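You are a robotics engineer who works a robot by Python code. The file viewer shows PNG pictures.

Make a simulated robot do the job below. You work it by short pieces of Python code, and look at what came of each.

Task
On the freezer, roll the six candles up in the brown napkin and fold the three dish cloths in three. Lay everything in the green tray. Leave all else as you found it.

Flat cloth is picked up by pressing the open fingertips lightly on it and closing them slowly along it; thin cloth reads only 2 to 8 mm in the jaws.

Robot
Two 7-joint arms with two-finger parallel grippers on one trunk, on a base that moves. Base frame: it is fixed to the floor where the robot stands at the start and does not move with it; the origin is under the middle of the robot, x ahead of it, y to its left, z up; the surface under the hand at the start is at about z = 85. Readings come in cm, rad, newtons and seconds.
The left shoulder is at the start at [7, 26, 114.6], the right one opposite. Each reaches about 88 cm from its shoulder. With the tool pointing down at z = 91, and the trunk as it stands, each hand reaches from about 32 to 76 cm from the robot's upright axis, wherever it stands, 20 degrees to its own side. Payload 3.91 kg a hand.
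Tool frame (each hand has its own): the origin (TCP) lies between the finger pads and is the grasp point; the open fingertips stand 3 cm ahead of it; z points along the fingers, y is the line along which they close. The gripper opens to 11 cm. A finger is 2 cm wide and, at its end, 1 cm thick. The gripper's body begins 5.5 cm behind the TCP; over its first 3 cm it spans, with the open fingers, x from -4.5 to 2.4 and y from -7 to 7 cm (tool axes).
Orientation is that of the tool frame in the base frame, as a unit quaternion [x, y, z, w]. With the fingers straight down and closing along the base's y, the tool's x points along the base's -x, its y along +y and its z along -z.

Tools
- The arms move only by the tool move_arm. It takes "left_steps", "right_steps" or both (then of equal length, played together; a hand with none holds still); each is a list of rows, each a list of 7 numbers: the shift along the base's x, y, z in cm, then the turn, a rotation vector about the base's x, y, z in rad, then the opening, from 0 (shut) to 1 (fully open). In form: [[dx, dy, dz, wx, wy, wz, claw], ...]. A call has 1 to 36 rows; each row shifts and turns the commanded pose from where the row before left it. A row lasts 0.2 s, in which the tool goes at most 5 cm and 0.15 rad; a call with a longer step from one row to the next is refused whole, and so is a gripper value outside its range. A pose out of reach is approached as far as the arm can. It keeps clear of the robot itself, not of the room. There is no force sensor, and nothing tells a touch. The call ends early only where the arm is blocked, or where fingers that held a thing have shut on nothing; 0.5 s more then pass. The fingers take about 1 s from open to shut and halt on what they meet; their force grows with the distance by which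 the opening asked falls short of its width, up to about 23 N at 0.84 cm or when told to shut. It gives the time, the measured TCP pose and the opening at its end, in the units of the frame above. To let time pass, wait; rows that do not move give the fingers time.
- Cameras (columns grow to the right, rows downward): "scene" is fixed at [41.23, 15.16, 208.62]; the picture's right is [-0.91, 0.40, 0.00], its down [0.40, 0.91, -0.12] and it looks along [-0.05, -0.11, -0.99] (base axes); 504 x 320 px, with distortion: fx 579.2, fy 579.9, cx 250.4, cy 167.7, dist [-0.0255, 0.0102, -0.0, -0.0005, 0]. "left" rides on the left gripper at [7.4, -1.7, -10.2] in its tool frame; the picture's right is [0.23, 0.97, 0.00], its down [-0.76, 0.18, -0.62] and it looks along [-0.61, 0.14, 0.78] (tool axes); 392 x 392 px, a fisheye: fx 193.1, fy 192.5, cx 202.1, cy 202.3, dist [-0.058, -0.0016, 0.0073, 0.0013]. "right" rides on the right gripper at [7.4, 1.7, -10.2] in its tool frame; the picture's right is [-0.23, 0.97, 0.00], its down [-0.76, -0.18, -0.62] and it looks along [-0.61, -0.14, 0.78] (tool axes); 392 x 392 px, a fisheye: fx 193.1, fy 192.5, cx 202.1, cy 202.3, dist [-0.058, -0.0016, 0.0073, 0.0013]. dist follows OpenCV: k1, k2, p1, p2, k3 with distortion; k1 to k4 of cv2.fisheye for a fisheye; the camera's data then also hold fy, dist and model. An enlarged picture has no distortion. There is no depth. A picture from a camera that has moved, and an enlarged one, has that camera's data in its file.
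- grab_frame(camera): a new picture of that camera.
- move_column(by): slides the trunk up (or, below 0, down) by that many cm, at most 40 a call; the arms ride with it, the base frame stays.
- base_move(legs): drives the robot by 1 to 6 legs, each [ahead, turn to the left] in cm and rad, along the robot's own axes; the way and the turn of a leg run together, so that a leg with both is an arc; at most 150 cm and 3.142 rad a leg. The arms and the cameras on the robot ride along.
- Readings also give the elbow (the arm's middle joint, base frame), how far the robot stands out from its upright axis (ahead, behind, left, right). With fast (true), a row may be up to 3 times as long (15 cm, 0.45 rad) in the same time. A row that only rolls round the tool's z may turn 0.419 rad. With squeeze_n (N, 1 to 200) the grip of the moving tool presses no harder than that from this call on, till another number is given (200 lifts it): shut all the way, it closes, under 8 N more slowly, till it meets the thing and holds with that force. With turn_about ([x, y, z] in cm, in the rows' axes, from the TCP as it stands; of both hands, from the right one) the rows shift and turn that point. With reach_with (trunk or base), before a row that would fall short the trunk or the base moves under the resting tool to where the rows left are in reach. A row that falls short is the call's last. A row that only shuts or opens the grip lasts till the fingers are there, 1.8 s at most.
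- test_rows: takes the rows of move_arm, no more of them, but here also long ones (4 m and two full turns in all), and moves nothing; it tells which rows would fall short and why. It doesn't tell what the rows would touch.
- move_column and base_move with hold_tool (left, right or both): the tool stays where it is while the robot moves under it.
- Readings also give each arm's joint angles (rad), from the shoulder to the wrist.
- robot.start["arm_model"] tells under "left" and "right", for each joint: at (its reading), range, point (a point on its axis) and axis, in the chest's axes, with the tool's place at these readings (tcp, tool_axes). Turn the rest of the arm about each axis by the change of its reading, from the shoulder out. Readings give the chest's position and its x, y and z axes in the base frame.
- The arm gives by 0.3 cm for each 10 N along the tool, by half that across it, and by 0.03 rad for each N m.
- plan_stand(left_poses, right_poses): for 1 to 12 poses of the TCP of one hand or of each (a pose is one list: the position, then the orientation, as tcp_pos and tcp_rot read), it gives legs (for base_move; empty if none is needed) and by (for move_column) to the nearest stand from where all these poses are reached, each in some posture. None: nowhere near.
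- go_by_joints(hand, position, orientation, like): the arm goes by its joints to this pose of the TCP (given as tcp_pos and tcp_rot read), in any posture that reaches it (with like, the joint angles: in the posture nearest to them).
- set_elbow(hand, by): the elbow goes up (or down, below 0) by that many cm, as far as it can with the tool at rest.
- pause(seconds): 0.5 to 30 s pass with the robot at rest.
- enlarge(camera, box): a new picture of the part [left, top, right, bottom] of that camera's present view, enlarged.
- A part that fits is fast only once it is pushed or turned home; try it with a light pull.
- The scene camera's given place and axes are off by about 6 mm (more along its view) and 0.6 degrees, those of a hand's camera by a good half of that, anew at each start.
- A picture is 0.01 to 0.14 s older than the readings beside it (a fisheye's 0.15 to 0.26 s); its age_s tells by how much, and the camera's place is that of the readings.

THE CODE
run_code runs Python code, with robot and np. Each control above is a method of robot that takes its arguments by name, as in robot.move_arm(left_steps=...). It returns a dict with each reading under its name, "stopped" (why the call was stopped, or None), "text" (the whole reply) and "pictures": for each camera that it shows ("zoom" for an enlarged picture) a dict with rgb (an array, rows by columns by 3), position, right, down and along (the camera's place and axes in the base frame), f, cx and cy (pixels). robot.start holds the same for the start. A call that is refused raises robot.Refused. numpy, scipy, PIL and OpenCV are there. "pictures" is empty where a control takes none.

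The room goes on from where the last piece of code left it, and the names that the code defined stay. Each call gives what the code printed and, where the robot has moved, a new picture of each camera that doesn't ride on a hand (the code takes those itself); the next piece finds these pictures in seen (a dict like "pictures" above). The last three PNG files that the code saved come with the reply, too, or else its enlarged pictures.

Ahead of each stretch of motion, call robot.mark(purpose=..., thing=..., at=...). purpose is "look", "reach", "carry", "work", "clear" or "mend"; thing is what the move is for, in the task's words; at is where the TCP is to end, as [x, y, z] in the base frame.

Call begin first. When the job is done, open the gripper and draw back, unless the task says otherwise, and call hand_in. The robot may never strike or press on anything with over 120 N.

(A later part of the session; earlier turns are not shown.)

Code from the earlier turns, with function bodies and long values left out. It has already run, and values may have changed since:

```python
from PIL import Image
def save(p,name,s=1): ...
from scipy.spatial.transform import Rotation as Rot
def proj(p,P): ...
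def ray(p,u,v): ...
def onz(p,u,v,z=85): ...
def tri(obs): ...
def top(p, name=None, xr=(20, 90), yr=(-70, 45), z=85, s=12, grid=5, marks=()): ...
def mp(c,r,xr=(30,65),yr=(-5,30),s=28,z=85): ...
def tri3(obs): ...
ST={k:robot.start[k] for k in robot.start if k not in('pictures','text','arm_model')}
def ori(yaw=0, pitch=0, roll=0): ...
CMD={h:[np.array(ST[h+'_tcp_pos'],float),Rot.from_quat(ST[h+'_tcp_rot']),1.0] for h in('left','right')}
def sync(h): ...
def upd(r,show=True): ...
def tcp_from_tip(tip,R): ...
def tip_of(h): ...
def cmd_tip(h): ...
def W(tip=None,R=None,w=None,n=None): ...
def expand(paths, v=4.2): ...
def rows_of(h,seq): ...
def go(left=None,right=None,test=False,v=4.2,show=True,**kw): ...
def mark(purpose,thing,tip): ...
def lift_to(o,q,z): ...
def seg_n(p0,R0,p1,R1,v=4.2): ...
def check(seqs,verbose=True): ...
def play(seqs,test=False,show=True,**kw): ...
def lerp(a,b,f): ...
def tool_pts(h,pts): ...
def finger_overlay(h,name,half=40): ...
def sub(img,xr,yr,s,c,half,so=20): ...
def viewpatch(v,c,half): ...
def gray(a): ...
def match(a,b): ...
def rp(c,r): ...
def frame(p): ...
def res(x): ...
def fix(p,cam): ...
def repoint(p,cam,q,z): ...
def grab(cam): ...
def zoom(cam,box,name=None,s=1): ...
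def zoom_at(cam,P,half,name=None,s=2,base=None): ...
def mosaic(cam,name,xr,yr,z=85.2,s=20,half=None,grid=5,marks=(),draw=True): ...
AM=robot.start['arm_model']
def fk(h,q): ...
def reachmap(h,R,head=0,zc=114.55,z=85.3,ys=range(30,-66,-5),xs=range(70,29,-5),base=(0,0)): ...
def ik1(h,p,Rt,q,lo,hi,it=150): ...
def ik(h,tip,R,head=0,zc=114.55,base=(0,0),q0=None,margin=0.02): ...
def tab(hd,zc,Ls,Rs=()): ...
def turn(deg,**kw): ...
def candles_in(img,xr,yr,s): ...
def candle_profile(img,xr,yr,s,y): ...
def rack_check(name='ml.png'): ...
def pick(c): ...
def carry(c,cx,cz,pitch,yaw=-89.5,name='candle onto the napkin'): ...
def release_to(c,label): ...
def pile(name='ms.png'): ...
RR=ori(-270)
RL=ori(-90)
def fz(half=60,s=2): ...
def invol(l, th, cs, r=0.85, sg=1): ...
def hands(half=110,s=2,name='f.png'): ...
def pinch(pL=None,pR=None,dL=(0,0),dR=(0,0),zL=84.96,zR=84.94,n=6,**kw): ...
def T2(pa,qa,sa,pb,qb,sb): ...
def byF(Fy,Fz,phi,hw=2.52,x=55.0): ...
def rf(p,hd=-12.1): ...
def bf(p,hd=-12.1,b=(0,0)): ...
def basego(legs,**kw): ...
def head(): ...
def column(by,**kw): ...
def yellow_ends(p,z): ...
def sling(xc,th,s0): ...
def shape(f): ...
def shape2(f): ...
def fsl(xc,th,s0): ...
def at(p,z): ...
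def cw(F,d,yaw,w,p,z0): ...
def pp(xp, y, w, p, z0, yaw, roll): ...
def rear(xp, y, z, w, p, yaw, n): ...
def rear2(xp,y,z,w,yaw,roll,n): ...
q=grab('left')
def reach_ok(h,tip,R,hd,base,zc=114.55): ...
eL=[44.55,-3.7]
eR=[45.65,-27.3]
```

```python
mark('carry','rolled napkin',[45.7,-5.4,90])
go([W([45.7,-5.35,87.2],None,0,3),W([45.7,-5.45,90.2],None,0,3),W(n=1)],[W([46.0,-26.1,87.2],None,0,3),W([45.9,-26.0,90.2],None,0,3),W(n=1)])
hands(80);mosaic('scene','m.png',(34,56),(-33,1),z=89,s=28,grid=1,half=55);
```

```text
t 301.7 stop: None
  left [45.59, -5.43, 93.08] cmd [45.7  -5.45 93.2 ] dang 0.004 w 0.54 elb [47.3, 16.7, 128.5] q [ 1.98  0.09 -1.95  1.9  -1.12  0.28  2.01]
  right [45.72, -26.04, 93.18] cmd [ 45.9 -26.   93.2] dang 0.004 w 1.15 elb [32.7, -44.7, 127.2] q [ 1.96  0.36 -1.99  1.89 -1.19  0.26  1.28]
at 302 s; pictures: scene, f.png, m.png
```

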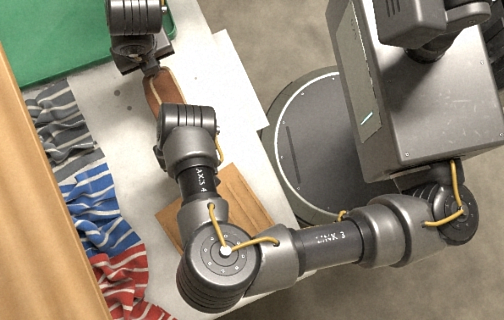

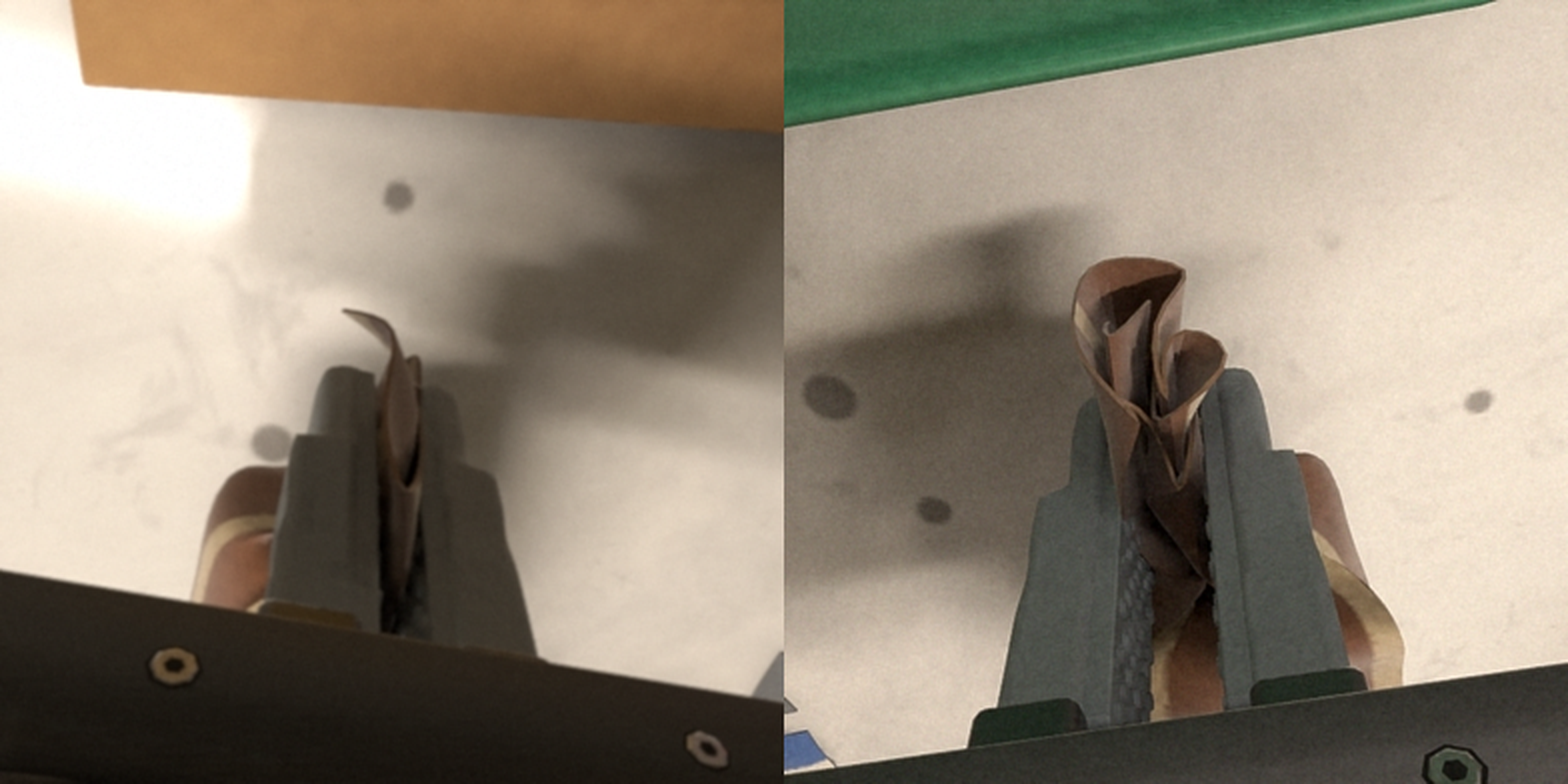

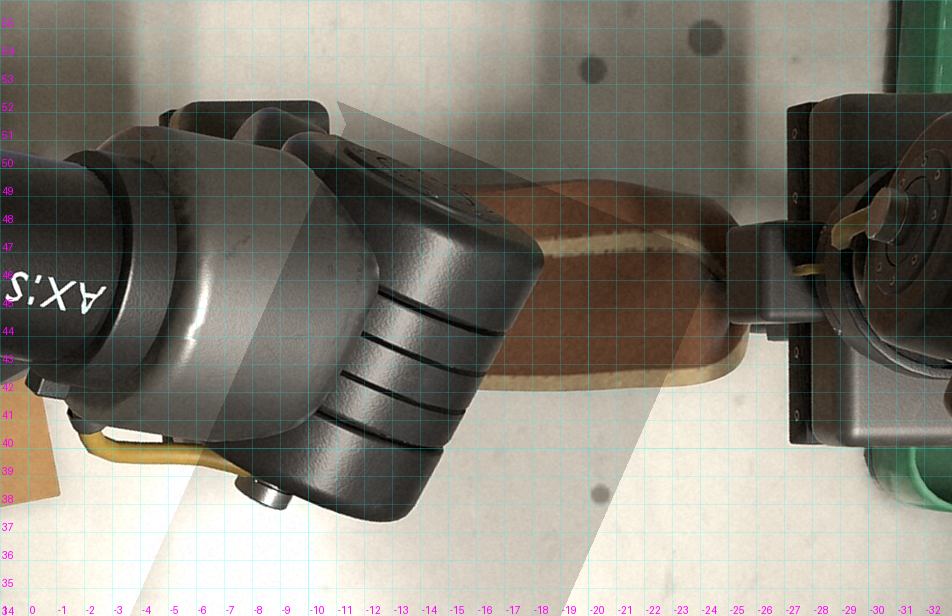

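```python
a0=zoom_at('left',tool_pts('left',[0,0,2.5]),50);t0=ST['time']
r=robot.pause(seconds=2);upd(r,True)
a1=zoom_at('left',tool_pts('left',[0,0,2.5]),50)
save(np.hstack([a0['rgb'],a1['rgb']]),'f.png',2)
p=grab('right');save(p['rgb'],'r.png',2)
```

```text
t 303.7 stop: None
  left [45.57, -5.42, 93.07] cmd [45.7  -5.45 93.2 ] dang 0.004 w 0.54 elb [47.3, 16.7, 128.5] q [ 1.98  0.09 -1.96  1.9  -1.12  0.28  2.01]
  right [45.7, -26.02, 93.18] cmd [ 45.9 -26.   93.2] dang 0.003 w 1.15 elb [32.7, -44.7, 127.2] q [ 1.96  0.36 -1.99  1.89 -1.19  0.26  1.28]
at 304 s; pictures: scene, f.png, r.png
```

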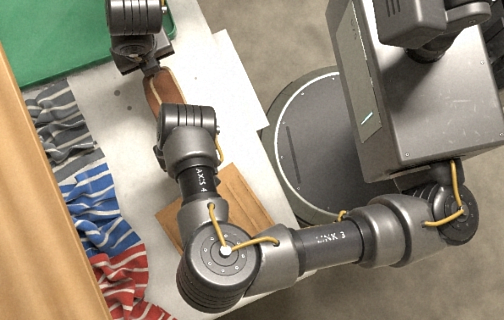

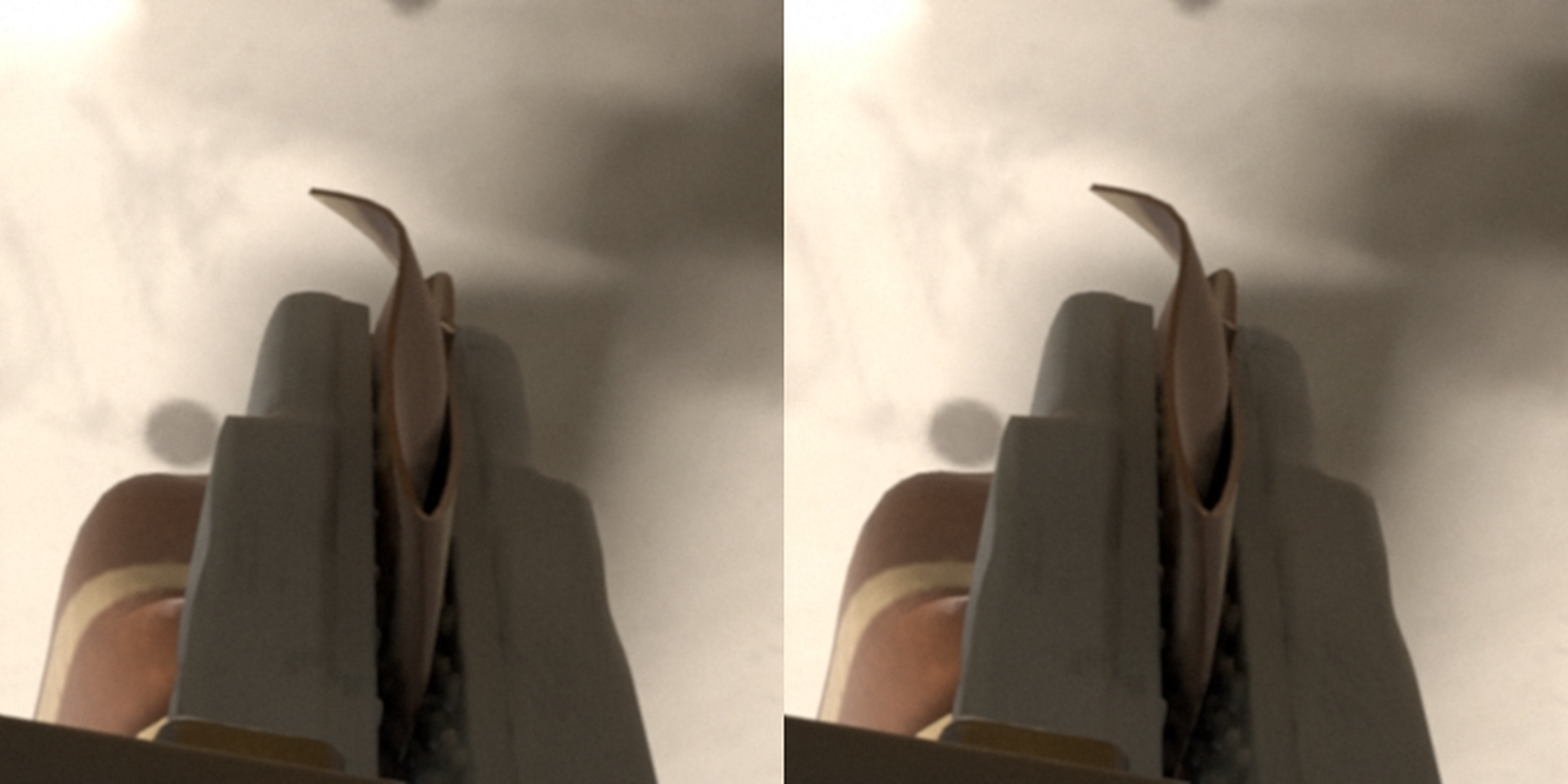

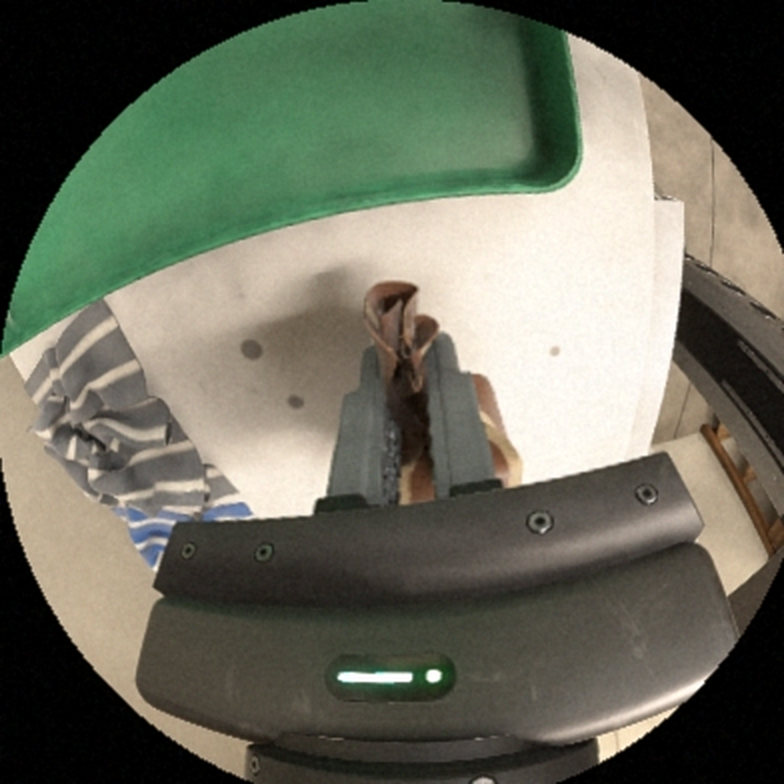

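```python
SEP=20.55
def pair(c,z,ang,lean=0):
    # c: centre xy, ang: direction right->left hand (deg, base frame); lean>0: bodies lean to the hem side (left-hand normal of that direction)
    d=np.array([np.cos(np.radians(ang)),np.sin(np.radians(ang)),0]);C=np.array([c[0],c[1],z]);Rl=Rot.from_rotvec(-np.radians(lean)*d)
    return (C+d*SEP/2,Rl*ori(ang-180)),(C-d*SEP/2,Rl*ori(ang-360))
def ck(c,z,ang,lean,hd,base=(0.3,0.3),zc=114.6):
    (a,Ra),(b,Rb)=pair(c,z,ang,lean);return reach_ok('left',a,Ra,hd,base,zc),reach_ok('right',b,Rb,hd,base,zc)
print(pair((0,0),0,0,30)[0][1].apply([0,0,-1]),pair((0,0),0,90,0)[0][1].as_quat(),RL.as_quat())
print('mid',ck((60,-13),94.5,55,0,-12.4),ck((60,-13),94.5,50,10,-12.4))
for hd in (-44,-48,-52):
    for cx in (52.5,54.5,56.5):
        print(hd,cx,[ck((cx,y),86.5,-3,ln,hd) for y,ln in((-56,35),(-56,50),(-52.5,50),(-52.5,35))])
```

```text
[0.        0.5       0.8660254] [0.70710678 0.70710678 0.         0.        ] [0.70710678 0.70710678 0.         0.        ]
mid (0.0, 0.01) (0.0, 0.0)
-44 52.5 [(2.09, 0.01), (0.0, 0.01), (0.01, 1.02), (0.0, 0.02)]
-44 54.5 [(3.08, 0.0), (0.72, 0.65), (0.0, 1.92), (0.61, 0.0)]
-44 56.5 [(4.11, 0.02), (1.84, 0.0), (0.0, 2.87), (1.67, 0.64)]
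-48 52.5 [(0.45, 0.0), (0.02, 1.39), (0.0, 2.76), (0.01, 0.0)]
-48 54.5 [(1.44, 0.02), (0.01, 0.0), (0.01, 3.65), (0.0, 1.19)]
-48 56.5 [(2.47, 0.0), (0.19, 0.0), (0.0, 0.0), (0.06, 2.5)]
-52 52.5 [(0.0, 0.01), (0.0, 0.0), (0.0, 4.4), (0.0, 1.8)]
-52 54.5 [(0.02, 0.0), (0.02, 0.0), (0.0, 0.01), (0.01, 3.07)]
-52 56.5 [(0.86, 0.02), (0.0, 0.0), (0.01, 0.0), (0.0, 0.01)]
at 304 s; pictures: none, as the robot has not moved
```

```python
def trace(h,poses,hds,base=(0.3,0.3),zc=114.6,q0=None):
    q=np.array(q0 if q0 is not None else ST[h+'_joint angles'],float);errs=[]
    for (t,R),hd in zip(poses,hds):
        e,q=ik(h,t,R,hd,zc,base,q0=q);errs.append(e)
    return np.array(errs),q
def lerp(keys,n=6):
    out=[]
    for a,b in zip(keys[:-1],keys[1:]):
        for f in np.arange(1,n+1)/n: out.append(np.array(a)*(1-f)+np.array(b)*f)
    return out
def rotc(c,d): 
    a=np.radians(d);return (c[0]*np.cos(a)-c[1]*np.sin(a),c[0]*np.sin(a)+c[1]*np.cos(a))
for zc in (114.6,):
  for hd in (-42,-45,-48,-51):
    for cx,ang in((53,-3),(53,4),(55.5,-3)):
        m=rotc((60,-13),hd+12.4)
        keys=[(45.8,-15.7,90.2,89.5,0,-12.4),(60,-13,94.5,52,5,-12.4),(m[0],m[1],94.5,52+hd+12.4,5,hd),(cx,-55.8,90,ang,38,hd),(cx,-55.8,86.8,ang,42,hd),(cx,-52.5,86.4,ang,50,hd)]
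        P=lerp(keys);ps=[pair(p[:2],p[2],p[3],p[4]) for p in P];H=[p[5] for p in P]
        eL,qL=trace('left',[p[0] for p in ps],H,zc=zc);eR,qR=trace('right',[p[1] for p in ps],H,zc=zc)
        print(zc,hd,cx,ang,eL.reshape(5,6).max(1).round(1),eR.reshape(5,6).max(1).round(1),qR.round(2))
print(np.array(AM['right']['range']))
```

```text
114.6 -42 53 -3 [0.  0.  2.  1.9 1. ] [0.  0.  0.  0.  0.3] [ 1.73 -0.38 -2.4   1.01 -1.45 -0.08  2.28]
114.6 -42 53 4 [0.  0.  0.4 0.3 0. ] [0. 0. 0. 0. 0.] [ 1.74 -0.29 -2.32  1.13 -1.43 -0.24  2.23]
114.6 -42 55.5 -3 [0.  0.  3.3 3.2 2.4] [0.  0.  0.  0.  1.5] [ 1.68 -0.38 -2.34  0.87 -1.45 -0.14  2.16]
114.6 -45 53 -3 [0.  0.  0.8 0.7 0.4] [0.  0.  0.  0.  1.7] [ 1.71 -0.38 -2.32  0.98 -1.45 -0.16  2.21]
114.6 -45 53 4 [0. 0. 0. 0. 0.] [0. 0. 0. 0. 0.] [ 1.72 -0.36 -2.33  1.04 -1.4  -0.22  2.16]
114.6 -45 55.5 -3 [0.  0.  2.1 2.  1.2] [0.  0.  0.4 0.6 2.8] [ 1.66 -0.38 -2.24  0.85 -1.45 -0.24  2.09]
114.6 -48 53 -3 [0. 0. 0. 0. 0.] [0.  0.  0.1 0.4 3. ] [ 1.68 -0.38 -2.22  0.95 -1.45 -0.26  2.14]
114.6 -48 53 4 [0. 0. 0. 0. 0.] [0.  0.  0.  0.  0.4] [ 1.66 -0.38 -2.19  0.92 -1.45 -0.34  2.03]
114.6 -48 55.5 -3 [0.  0.  0.8 0.7 2.4] [0.  0.  1.8 1.8 0. ] [ 1.28 -0.38 -0.95  0.49 -1.28 -1.64  1.21]
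114.6 -51 53 -3 [0. 0. 0. 0. 0.] [0.  0.  1.5 1.8 4.2] [ 1.65 -0.38 -2.11  0.91 -1.45 -0.37  2.04]
114.6 -51 53 4 [0. 0. 0. 0. 0.] [0.  0.  0.  0.  1.5] [ 1.61 -0.38 -2.06  0.86 -1.45 -0.47  1.91]
114.6 -51 55.5 -3 [0. 0. 0. 0. 0.] [0.  0.  0.4 0.  0. ] [ 1.2  -0.38 -0.96  0.63 -0.95 -1.71  0.87]
[[-1.15192  2.96706]
 [-0.40143  2.56563]
 [-2.56563  2.56563]
 [ 0.03491  2.51327]
 [-1.46608  1.46608]
 [-2.00713  2.00713]
 [-3.00197  3.00197]]
at 304 s; pictures: none, as the robot has not moved
```

```python
for zc in (114.6,108,102,120):
  for hd in (-43,-46,-49):
    for cx,ang,y0 in((53,-1,-55.3),(52.5,-2,-55.0)):
        m=rotc((60,-13),hd+12.4)
        keys=[(45.8,-15.7,90.2,89.5,0,-12.4),(60,-13,94.5,52,5,-12.4),(m[0],m[1],94.5,52+hd+12.4,5,hd),(cx,y0,90,ang,38,hd),(cx,y0,86.8,ang,40,hd),(cx,y0+3,86.4,ang,46,hd)]
        P=lerp(keys);ps=[pair(p[:2],p[2],p[3],p[4]) for p in P];H=[p[5] for p in P]
        eL,qL=trace('left',[p[0] for p in ps],H,zc=zc);eR,qR=trace('right',[p[1] for p in ps],H,zc=zc)
        print(zc,hd,cx,ang,eL.reshape(5,6).max(1).round(1),eR.reshape(5,6).max(1).round(1),qR.round(2))
```

```text
114.6 -43 53 -1 [0.  0.  0.8 0.7 0.2] [0. 0. 0. 0. 0.] [ 1.73 -0.34 -2.31  1.01 -1.44 -0.11  2.2 ]
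114.6 -43 52.5 -2 [0.  0.  0.5 0.5 0. ] [0. 0. 0. 0. 0.] [ 1.74 -0.35 -2.32  1.03 -1.45 -0.09  2.23]
114.6 -46 53 -1 [0. 0. 0. 0. 0.] [0.  0.  0.  0.  0.6] [ 1.7  -0.38 -2.25  0.92 -1.45 -0.17  2.11]
114.6 -46 52.5 -2 [0. 0. 0. 0. 0.] [0.  0.  0.  0.  0.8] [ 1.71 -0.38 -2.27  0.97 -1.45 -0.14  2.16]
114.6 -49 53 -1 [0. 0. 0. 0. 0.] [0.  0.  0.  0.2 1.9] [ 1.67 -0.38 -2.15  0.89 -1.45 -0.27  2.03]
114.6 -49 52.5 -2 [0. 0. 0. 0. 0.] [0.  0.  0.  0.2 2.1] [ 1.69 -0.38 -2.17  0.94 -1.45 -0.23  2.09]
108 -43 53 -1 [0.  0.  0.5 0.4 0. ] [0. 0. 0. 0. 0.] [ 1.89 -0.34 -2.31  1.1  -1.45  0.01  2.19]
108 -43 52.5 -2 [0.  0.  0.2 0.2 0. ] [0. 0. 0. 0. 0.] [ 1.9  -0.35 -2.32  1.12 -1.45  0.03  2.23]
108 -46 53 -1 [0. 0. 0. 0. 0.] [0.  0.  0.  0.  0.5] [ 1.86 -0.38 -2.27  1.02 -1.45 -0.02  2.13]
108 -46 52.5 -2 [0. 0. 0. 0. 0.] [0.  0.  0.  0.  0.7] [ 1.88 -0.38 -2.28  1.06 -1.45 -0.    2.17]
108 -49 53 -1 [0. 0. 0. 0. 0.] [0.  0.  0.2 0.3 1.9] [ 1.85 -0.38 -2.19  1.   -1.45 -0.1   2.07]
108 -49 52.5 -2 [0. 0. 0. 0. 0.] [0.  0.  0.2 0.3 2.1] [ 1.86 -0.38 -2.2   1.04 -1.45 -0.08  2.12]
102 -43 53 -1 [0.  0.  0.7 0.6 0. ] [0. 0. 0. 0. 0.] [ 2.02 -0.34 -2.32  1.12 -1.45  0.12  2.15]
102 -43 52.5 -2 [0.  0.  0.5 0.3 0. ] [0. 0. 0. 0. 0.] [ 2.03 -0.35 -2.33  1.15 -1.45  0.14  2.19]
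102 -46 53 -1 [0. 0. 0. 0. 0.] [0.  0.  0.  0.  0.5] [ 2.   -0.38 -2.28  1.05 -1.45  0.09  2.09]
102 -46 52.5 -2 [0. 0. 0. 0. 0.] [0.  0.  0.  0.  0.7] [ 2.01 -0.38 -2.29  1.09 -1.45  0.11  2.13]
102 -49 53 -1 [0. 0. 0. 0. 0.] [0.  0.  0.7 0.6 1.9] [ 1.99 -0.38 -2.2   1.04 -1.45  0.02  2.05]
102 -49 52.5 -2 [0. 0. 0. 0. 0.] [0.  0.  0.6 0.6 2.1] [ 2.   -0.38 -2.21  1.08 -1.45  0.04  2.09]
120 -43 53 -1 [0.  0.  1.4 1.6 1.1] [0. 0. 0. 0. 0.] [ 1.6  -0.36 -2.34  0.89 -1.4  -0.18  2.17]
120 -43 52.5 -2 [0.  0.  1.2 1.4 0.9] [0. 0. 0. 0. 0.] [ 1.6  -0.37 -2.34  0.91 -1.42 -0.17  2.2 ]
120 -46 53 -1 [0.  0.  0.2 0.4 0. ] [0.  0.  0.  0.  0.5] [ 1.53 -0.38 -2.17  0.76 -1.45 -0.35  2.02]
120 -46 52.5 -2 [0.  0.  0.  0.2 0.3] [0.  0.  0.  0.  0.8] [ 1.55 -0.38 -2.21  0.82 -1.45 -0.3   2.09]
120 -49 53 -1 [0. 0. 0. 0. 0.] [0. 0. 0. 0. 0.] [ 1.31 -0.37 -1.35  0.48 -1.45 -1.19  1.51]
120 -49 52.5 -2 [0. 0. 0. 0. 0.] [0.  0.  0.  0.  0.1] [ 1.21 -0.34 -1.06  0.55 -1.45 -1.52  1.42]
at 304 s; pictures: none, as the robot has not moved
```

```python
def gopair(keys,ns,test=False,show=True,w=0):
    L=[];R_=[]
    for a,b,n in zip(keys[:-1],keys[1:],ns):
        for f in np.arange(1,n+1)/n:
            p=np.array(a)*(1-f)+np.array(b)*f;(tl,Rl),(tr,Rr)=pair(p[:2],p[2],p[3],p[4]);L.append(W(tl,Rl,w,1));R_.append(W(tr,Rr,w,1))
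    return go(L,R_,test=test,show=show)
mark('carry','rolled napkin',[63,-55,87])
gopair([(45.8,-15.72,90.2,90.55,0),(47,-15.5,92,88,0),(51.5,-14.7,94,76,1),(59,-13.2,94.5,55,5),(60,-13,94.5,52,5)],[2,3,5,1],show=False)
print(ST['left_grip_width'],ST['right_grip_width']);assert ST['left_grip_width']>0.35 and ST['right_grip_width']>0.7
hands(90,name='f0.png')
```

```text
0.54 1.15
at 308 s; pictures: scene, f0.png
```

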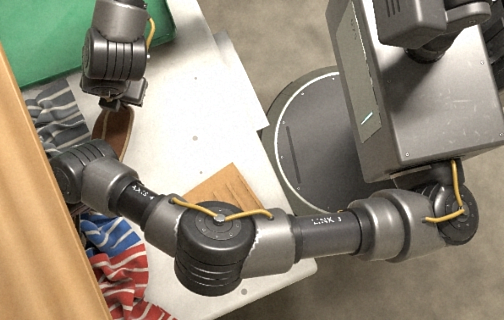

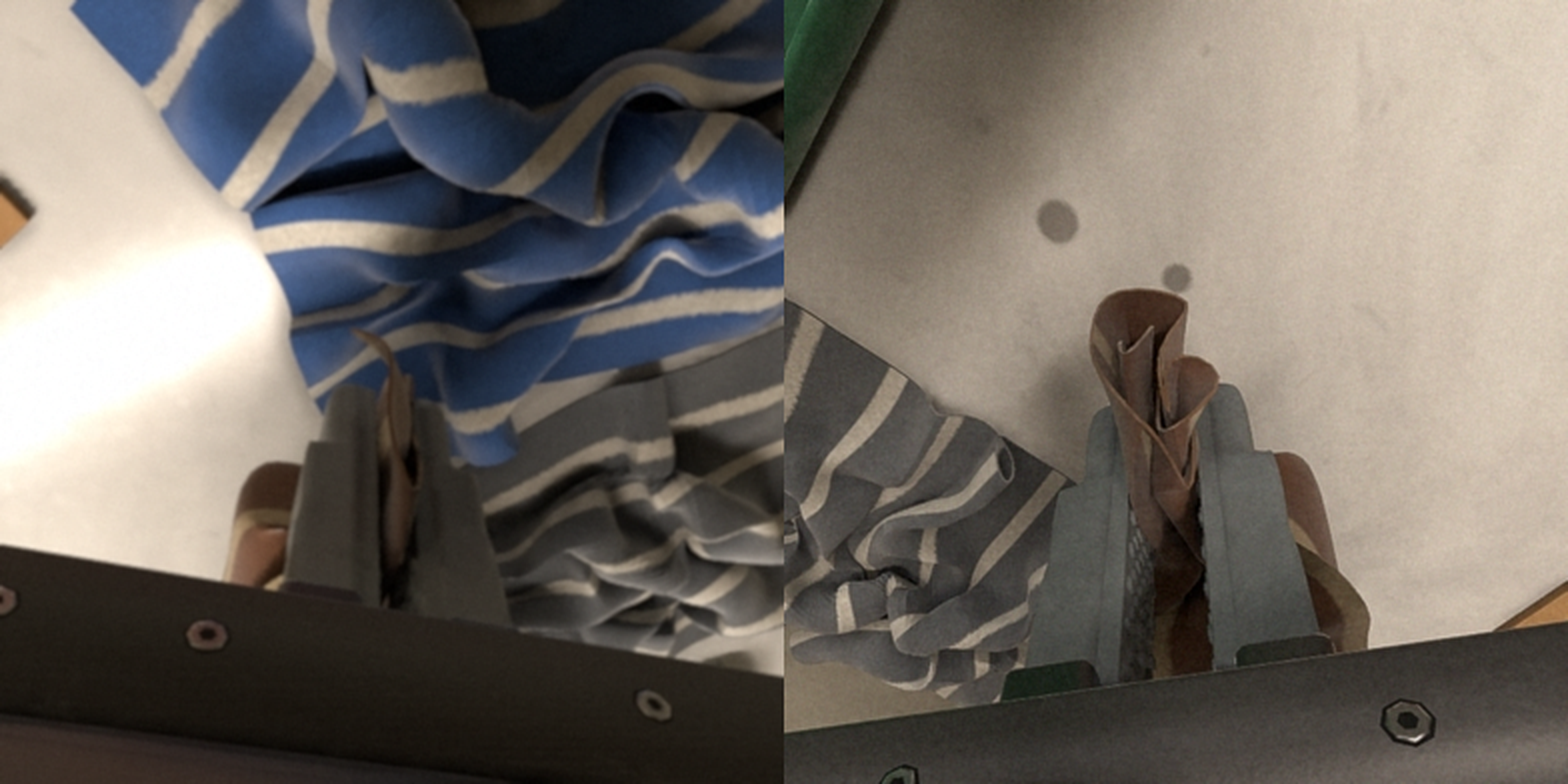

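```python
r=basego([[0,-44.5-head()]])
print(ST['left_grip_width'],ST['right_grip_width'],tip_of('left'),tip_of('right'))
a=grab('left');b=grab('right');save(np.hstack([a['rgb'],b['rgb']]),'f.png',2)
top(a,'a.png',(30,82),(-66,-26),88.6,14);top(b,'b.png',(30,82),(-66,-26),88.6,14)
Image.fromarray(np.hstack([np.array(Image.open('a.png')),np.array(Image.open('b.png'))])).save('ab.png');save(np.hstack([a['rgb'],b['rgb']]),'f.png',2);mosaic('scene','m.png',(30,82),(-66,-26),z=88.6,s=14);
```

```text
base [0.11, 0.07, -0.775] None [0.37, -0.13, 114.57] -44.34
0.54 0.47 [ 53.69641069 -39.08633011  94.46137914] [ 34.31966858 -46.06420133  94.50300197]
at 312 s; pictures: scene, ab.png, f.png, m.png
```

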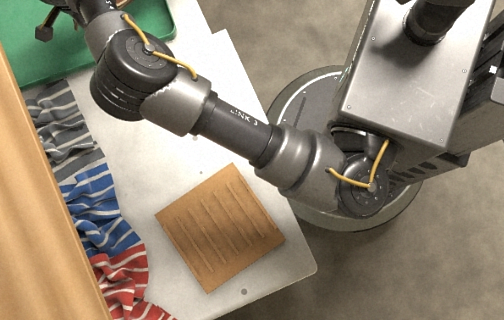

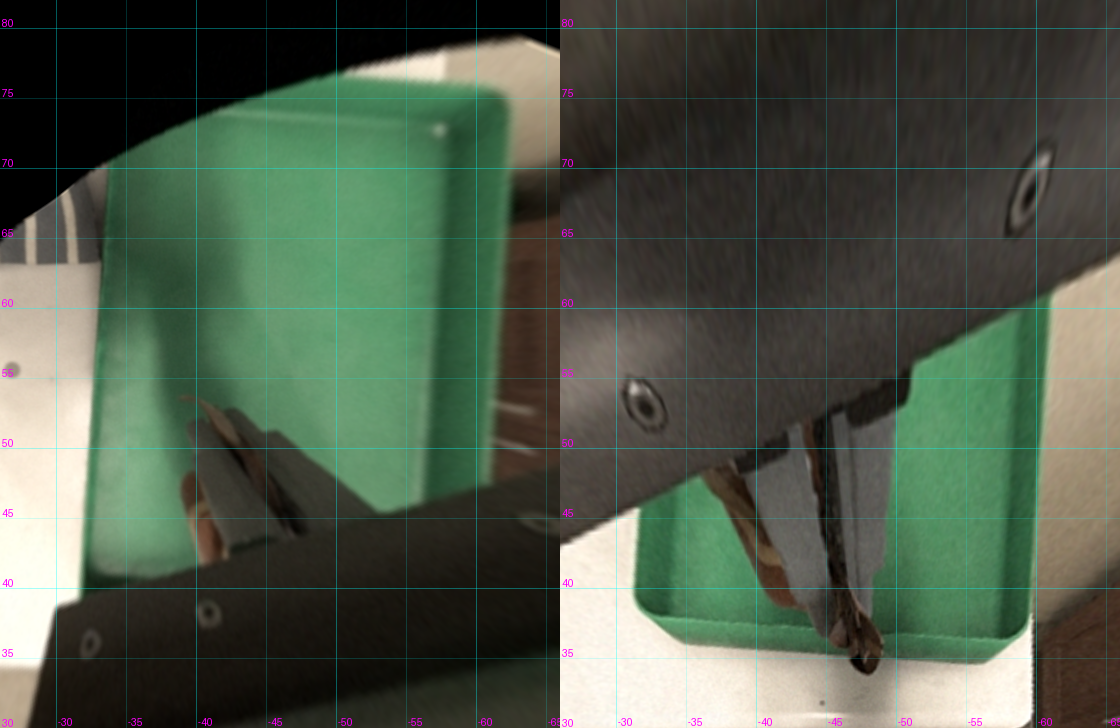

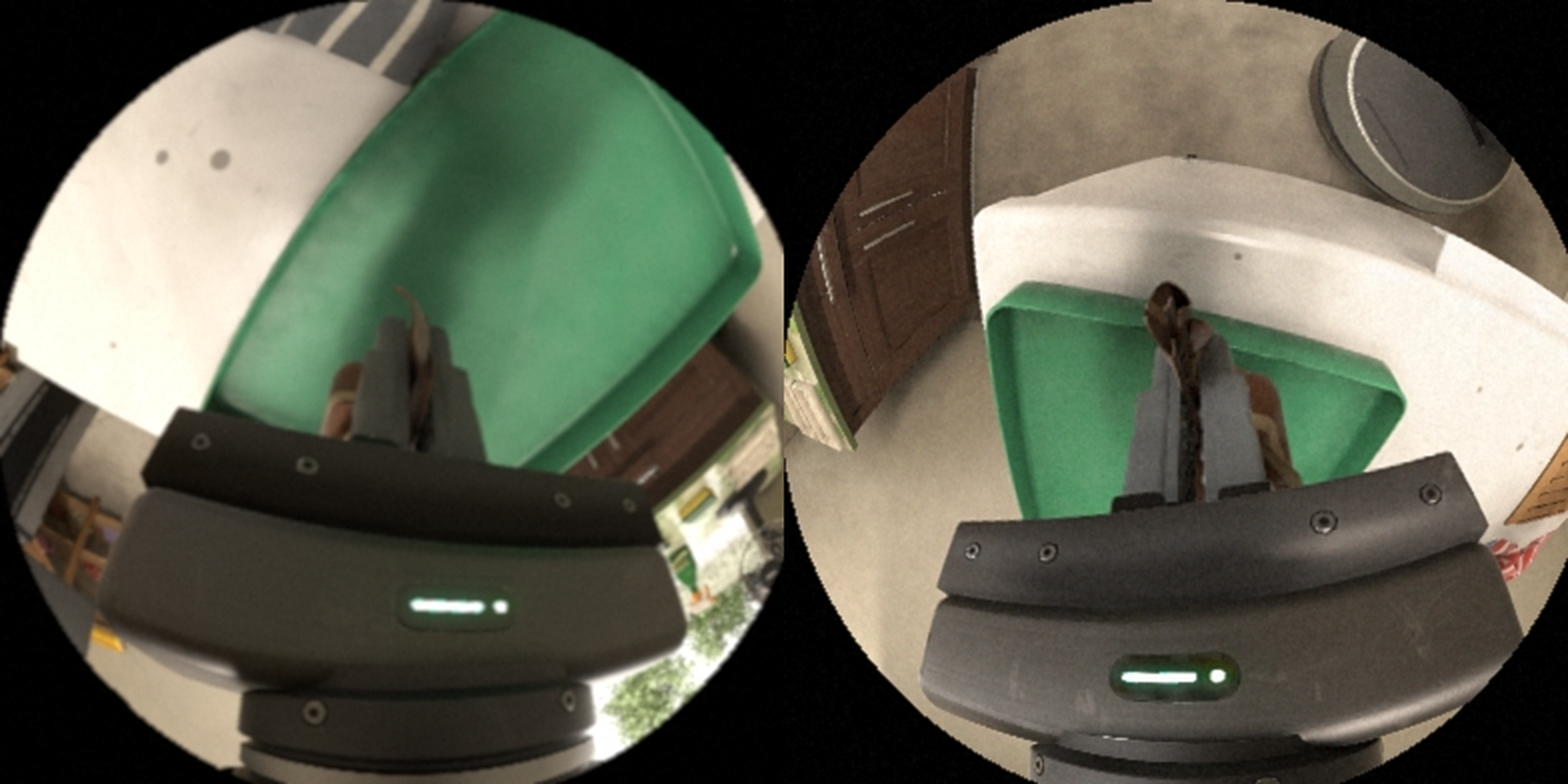

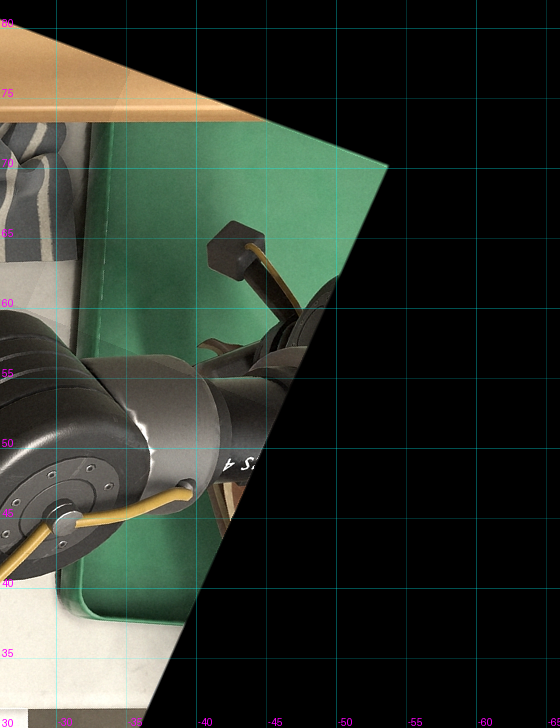

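```python
tl,tr=cmd_tip('left'),cmd_tip('right');c0=(tl+tr)/2;a0=np.degrees(np.arctan2(*(tl-tr)[[1,0]]));print(c0,a0,np.linalg.norm(tl-tr))
mark('carry','rolled napkin',[63,-55.5,87])
gopair([(c0[0],c0[1],94.5,a0,5),(46,-44.5,94.2,a0-5,11),(51.5,-52.5,92.3,1,33),(52.7,-55.4,90.0,-1.5,40),(52.7,-55.5,88.6,-1.5,40)],[2,6,3,2])
a=grab('left');b=grab('right');save(np.hstack([a['rgb'],b['rgb']]),'f.png',2);hands(90,name='f2.png')
```

```text
[ 44.00803964 -42.57526572  94.48219056] 19.80475038802115 20.594915724332726
t 315.7 stop: None
  left [62.95, -53.87, 90.92] cmd [ 63.02 -53.84  90.9 ] dang 0.003 w 0.5 elb [45.9, -16.9, 111.8] q [ 1.56 -0.1  -2.36  0.29 -0.32  0.72  0.36]
  right [42.44, -53.32, 90.84] cmd [ 42.48 -53.3   90.9 ] dang 0.003 w 0.47 elb [21.6, -38.3, 120.9] q [ 1.81 -0.31 -2.37  1.   -1.32  0.06  2.11]
at 316 s; pictures: scene, f.png, f2.png
```

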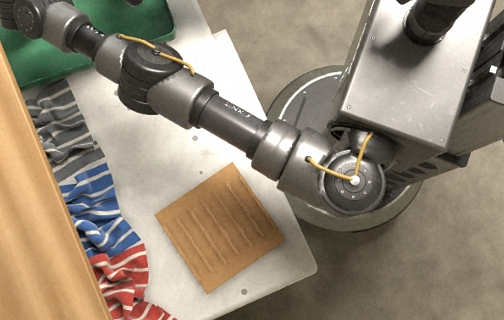

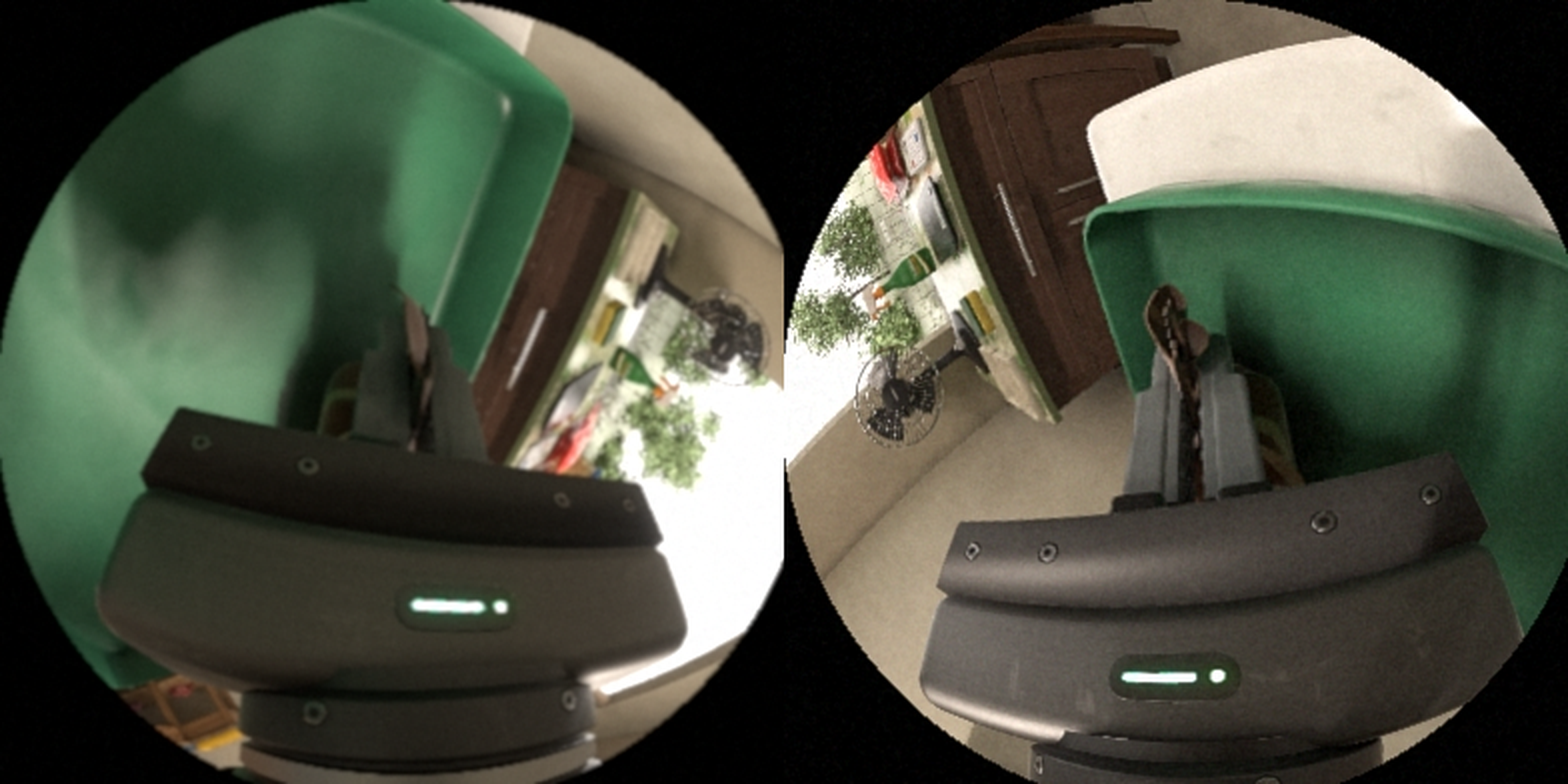

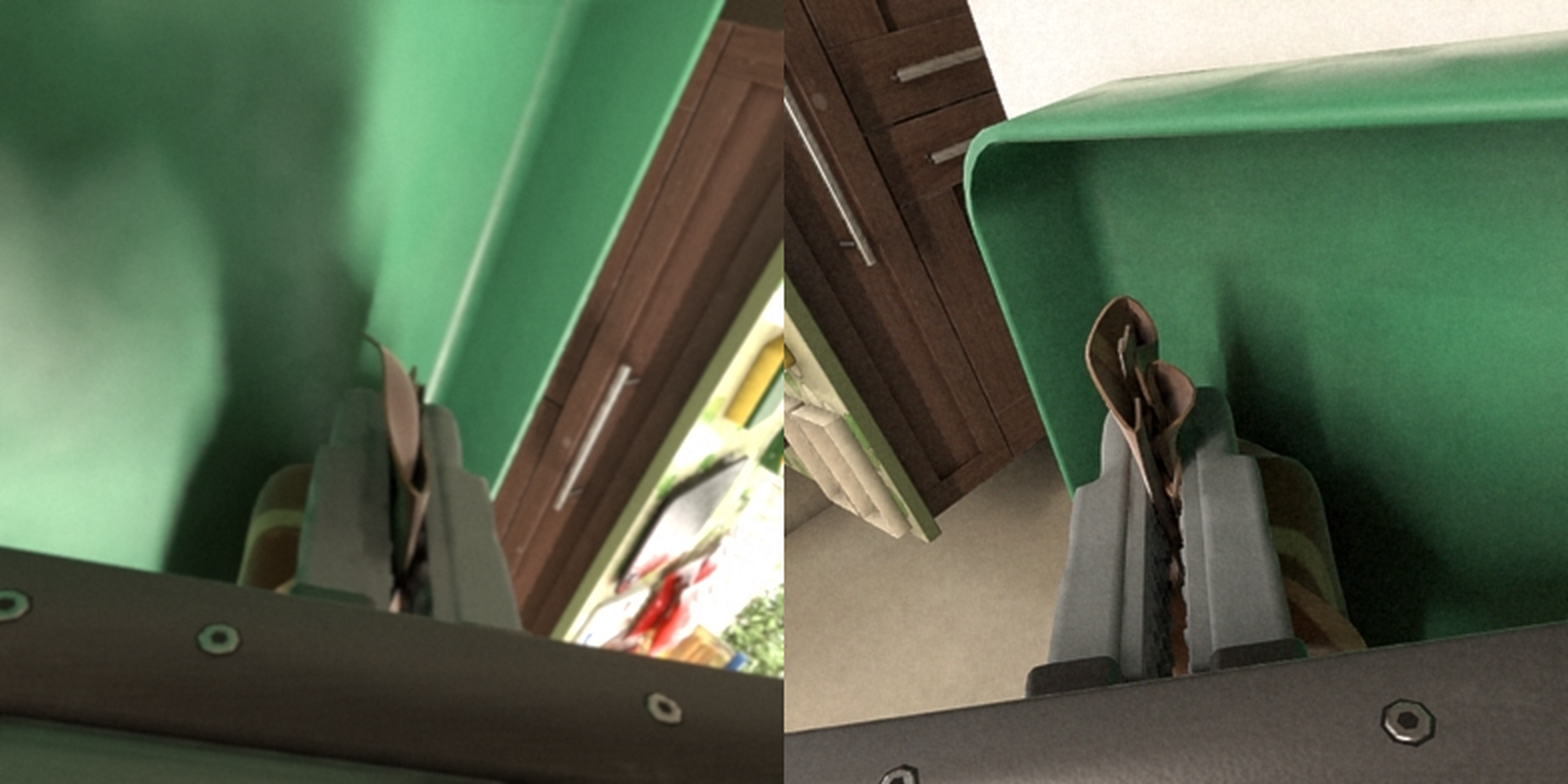

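```python
for y0,l0,l1,cx in((-56.4,45,47,52.6),(-56.0,44,46,52.6),(-55.7,43,45,52.6),(-55.5,42,44,52.6)):
    keys=[(52.7,-55.5,88.6,-1.5,40),(cx,y0,88.2,-1.5,l0),(cx,y0+.3,87.6,-1.5,l0),(cx,y0+2.6,87.3,-1.5,l1),(cx,y0+4.8,86.7,-1.5,l1-2)]
    print(y0,gopair(keys,[2,2,4,4],test=True))
```

```text
12 rows: every row is in reach
-56.4 True
12 rows: every row is in reach
-56.0 True
12 rows: every row is in reach
-55.7 True
12 rows: every row is in reach
-55.5 True
at 316 s; pictures: scene
```

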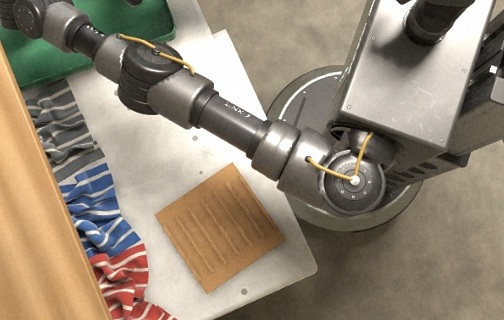

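```python
cx,y0=52.6,-56.4
mark('carry','rolled napkin',[63,-52,87])
keys=[(52.7,-55.5,88.6,-1.5,40),(cx,y0,88.3,-1.5,45),(cx,y0+.3,87.6,-1.5,45),(cx,y0+2.6,87.4,-1.5,47)]
gopair(keys,[2,2,4]);hands(80)
```

```text
t 317.9 stop: None
  left [62.93, -51.95, 89.46] cmd [ 62.93 -51.88  89.45] dang 0.003 w 0.5 elb [51.5, -11.8, 111.1] q [ 1.49  0.12 -1.71  0.61 -0.61  0.28 -0.17]
  right [42.35, -51.39, 89.47] cmd [ 42.39 -51.34  89.45] dang 0.005 w 0.5 elb [22.6, -36.5, 118.6] q [ 1.75 -0.36 -2.34  0.99 -1.42 -0.09  2.18]
at 318 s; pictures: scene, f.png
```

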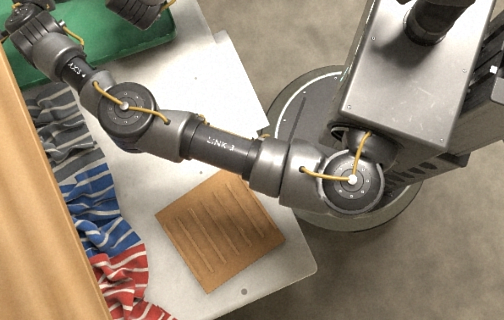

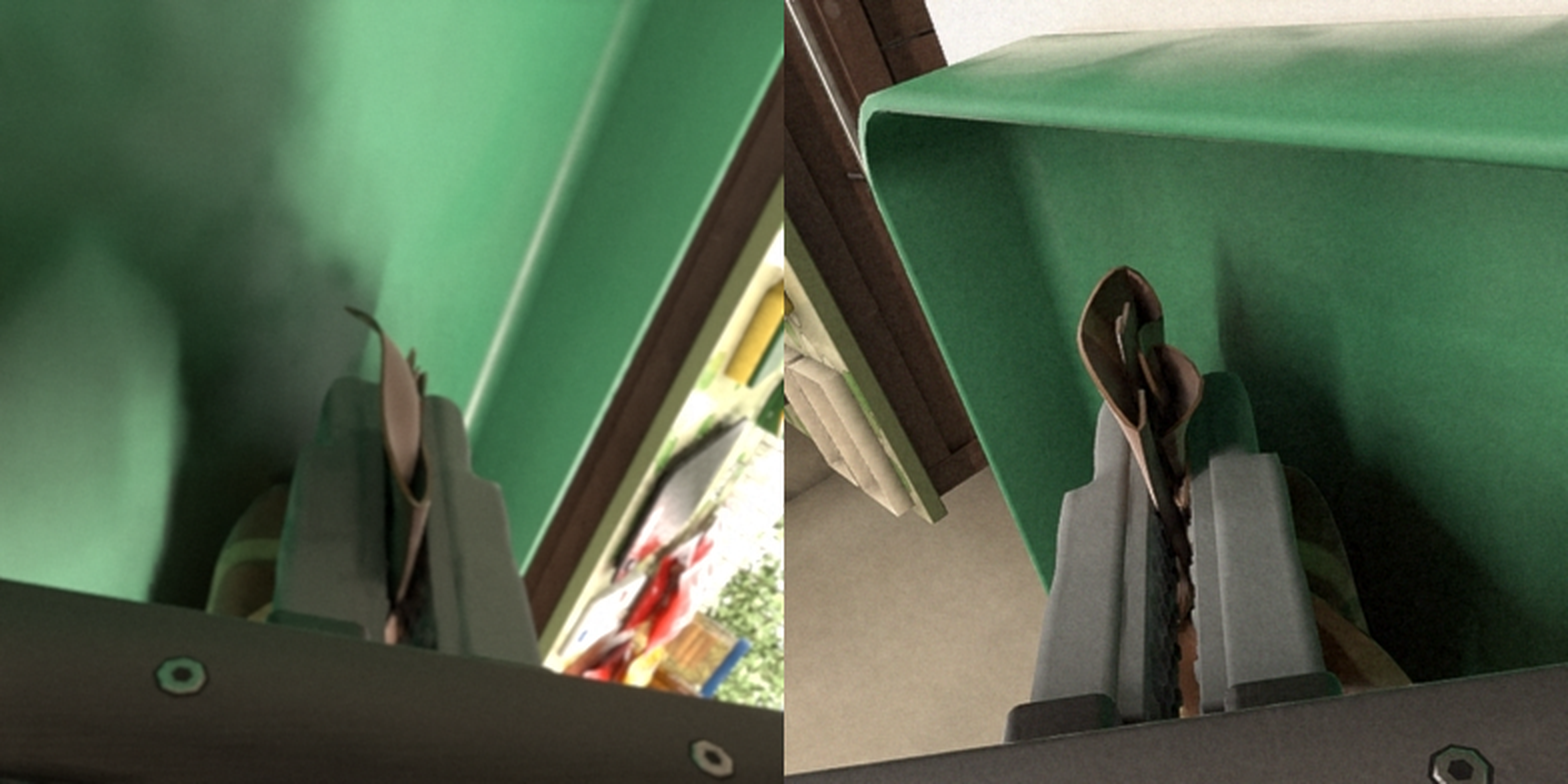

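```python
keys=[(cx,y0+2.6,87.4,-1.5,47),(cx,y0+4.2,86.9,-1.5,46),(cx,y0+5.6,86.4,-1.5,44)]
gopair(keys,[3,3]);hands(80)
```

```text
t 319.9 stop: None
  left [62.89, -48.96, 88.69] cmd [ 62.93 -48.99  88.56] dang 0.009 w 0.5 elb [54.0, -8.7, 111.2] q [ 1.49  0.22 -1.68  0.8  -0.66  0.19 -0.14]
  right [42.35, -48.5, 88.73] cmd [ 42.38 -48.45  88.56] dang 0.008 w 0.5 elb [22.9, -35.8, 118.4] q [ 1.74 -0.38 -2.29  1.01 -1.45 -0.08  2.22]
at 320 s; pictures: scene, f.png
```

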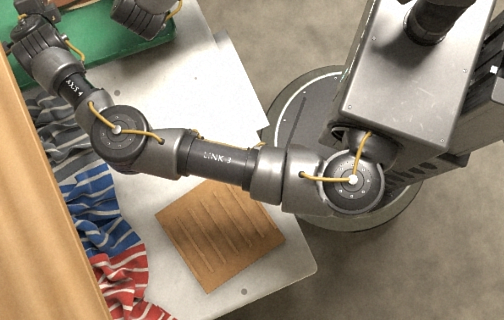

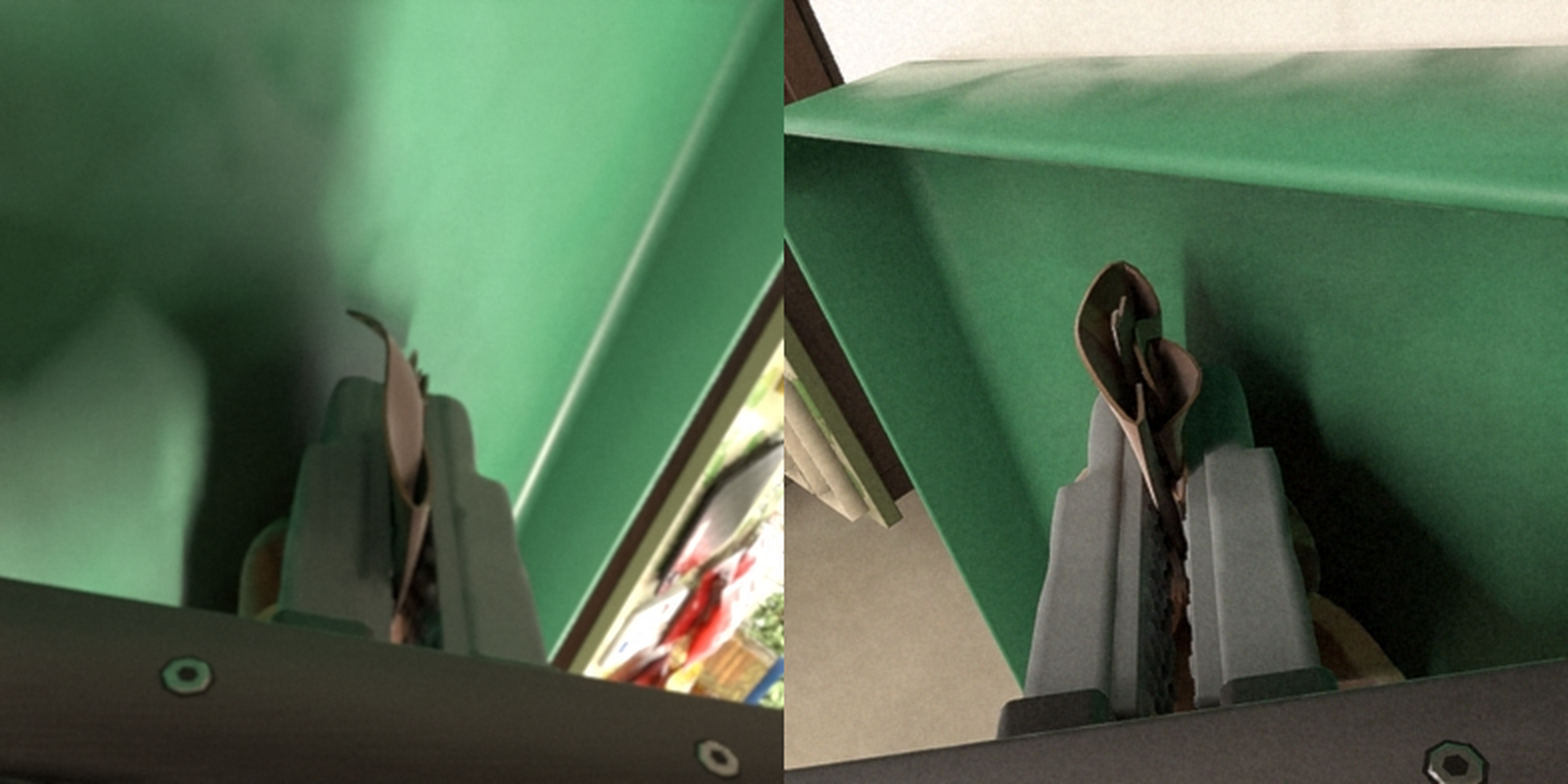

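```python
tl,tr=cmd_tip('left'),cmd_tip('right');Rl,Rr=CMD['left'][1],CMD['right'][1];ax=-Rl.apply([0,0,1]);d=(tl-tr)/np.linalg.norm(tl-tr);nrm=np.cross(ax,d);nrm*=np.sign(nrm[2]);print(ax,nrm)
mark('clear','rolled napkin',tl+8*ax)
(_,Rl2),(_,Rr2)=pair((0,0),0,-1.5,25)
go([W(tl+0.35*nrm,None,1.3,3),W(tl+1.0*nrm,None,2.6,3),W(tl+1.2*nrm+2*ax+0.8*d,None,2.6,2),W([64,-46.5,93.5],Rl2,2.6,3)],
   [W(tr+0.35*nrm,None,1.3,3),W(tr+1.2*nrm,None,3.0,3),W(tr+1.4*nrm+2*ax-0.5*d,None,3.0,2),W([42,-47.5,93.5],Rr2,3.0,3)])
a=grab('left');b=grab('right');save(np.hstack([a['rgb'],b['rgb']]),'f.png',2)
mosaic('scene','m.png',(30,82),(-66,-26),z=86.5,s=16);
```

```text
[0.01818404 0.69442033 0.7193398 ] [-0.01883012 -0.7190933   0.69465837]
t 323.2 stop: None
  left [63.99, -45.32, 96.22] cmd [ 64.03 -45.23  96.22] dang 0.003 w 2.59 elb [47.9, -15.2, 118.9] q [ 1.72 -0.02 -2.    0.39 -1.07  0.59 -0.2 ]
  right [41.94, -46.28, 96.16] cmd [ 42.03 -46.23  96.22] dang 0.004 w 3.02 elb [19.5, -38.8, 127.3] q [ 1.98 -0.25 -2.2   1.17 -1.32  0.29  2.17]
at 323 s; pictures: scene, f.png, m.png
```

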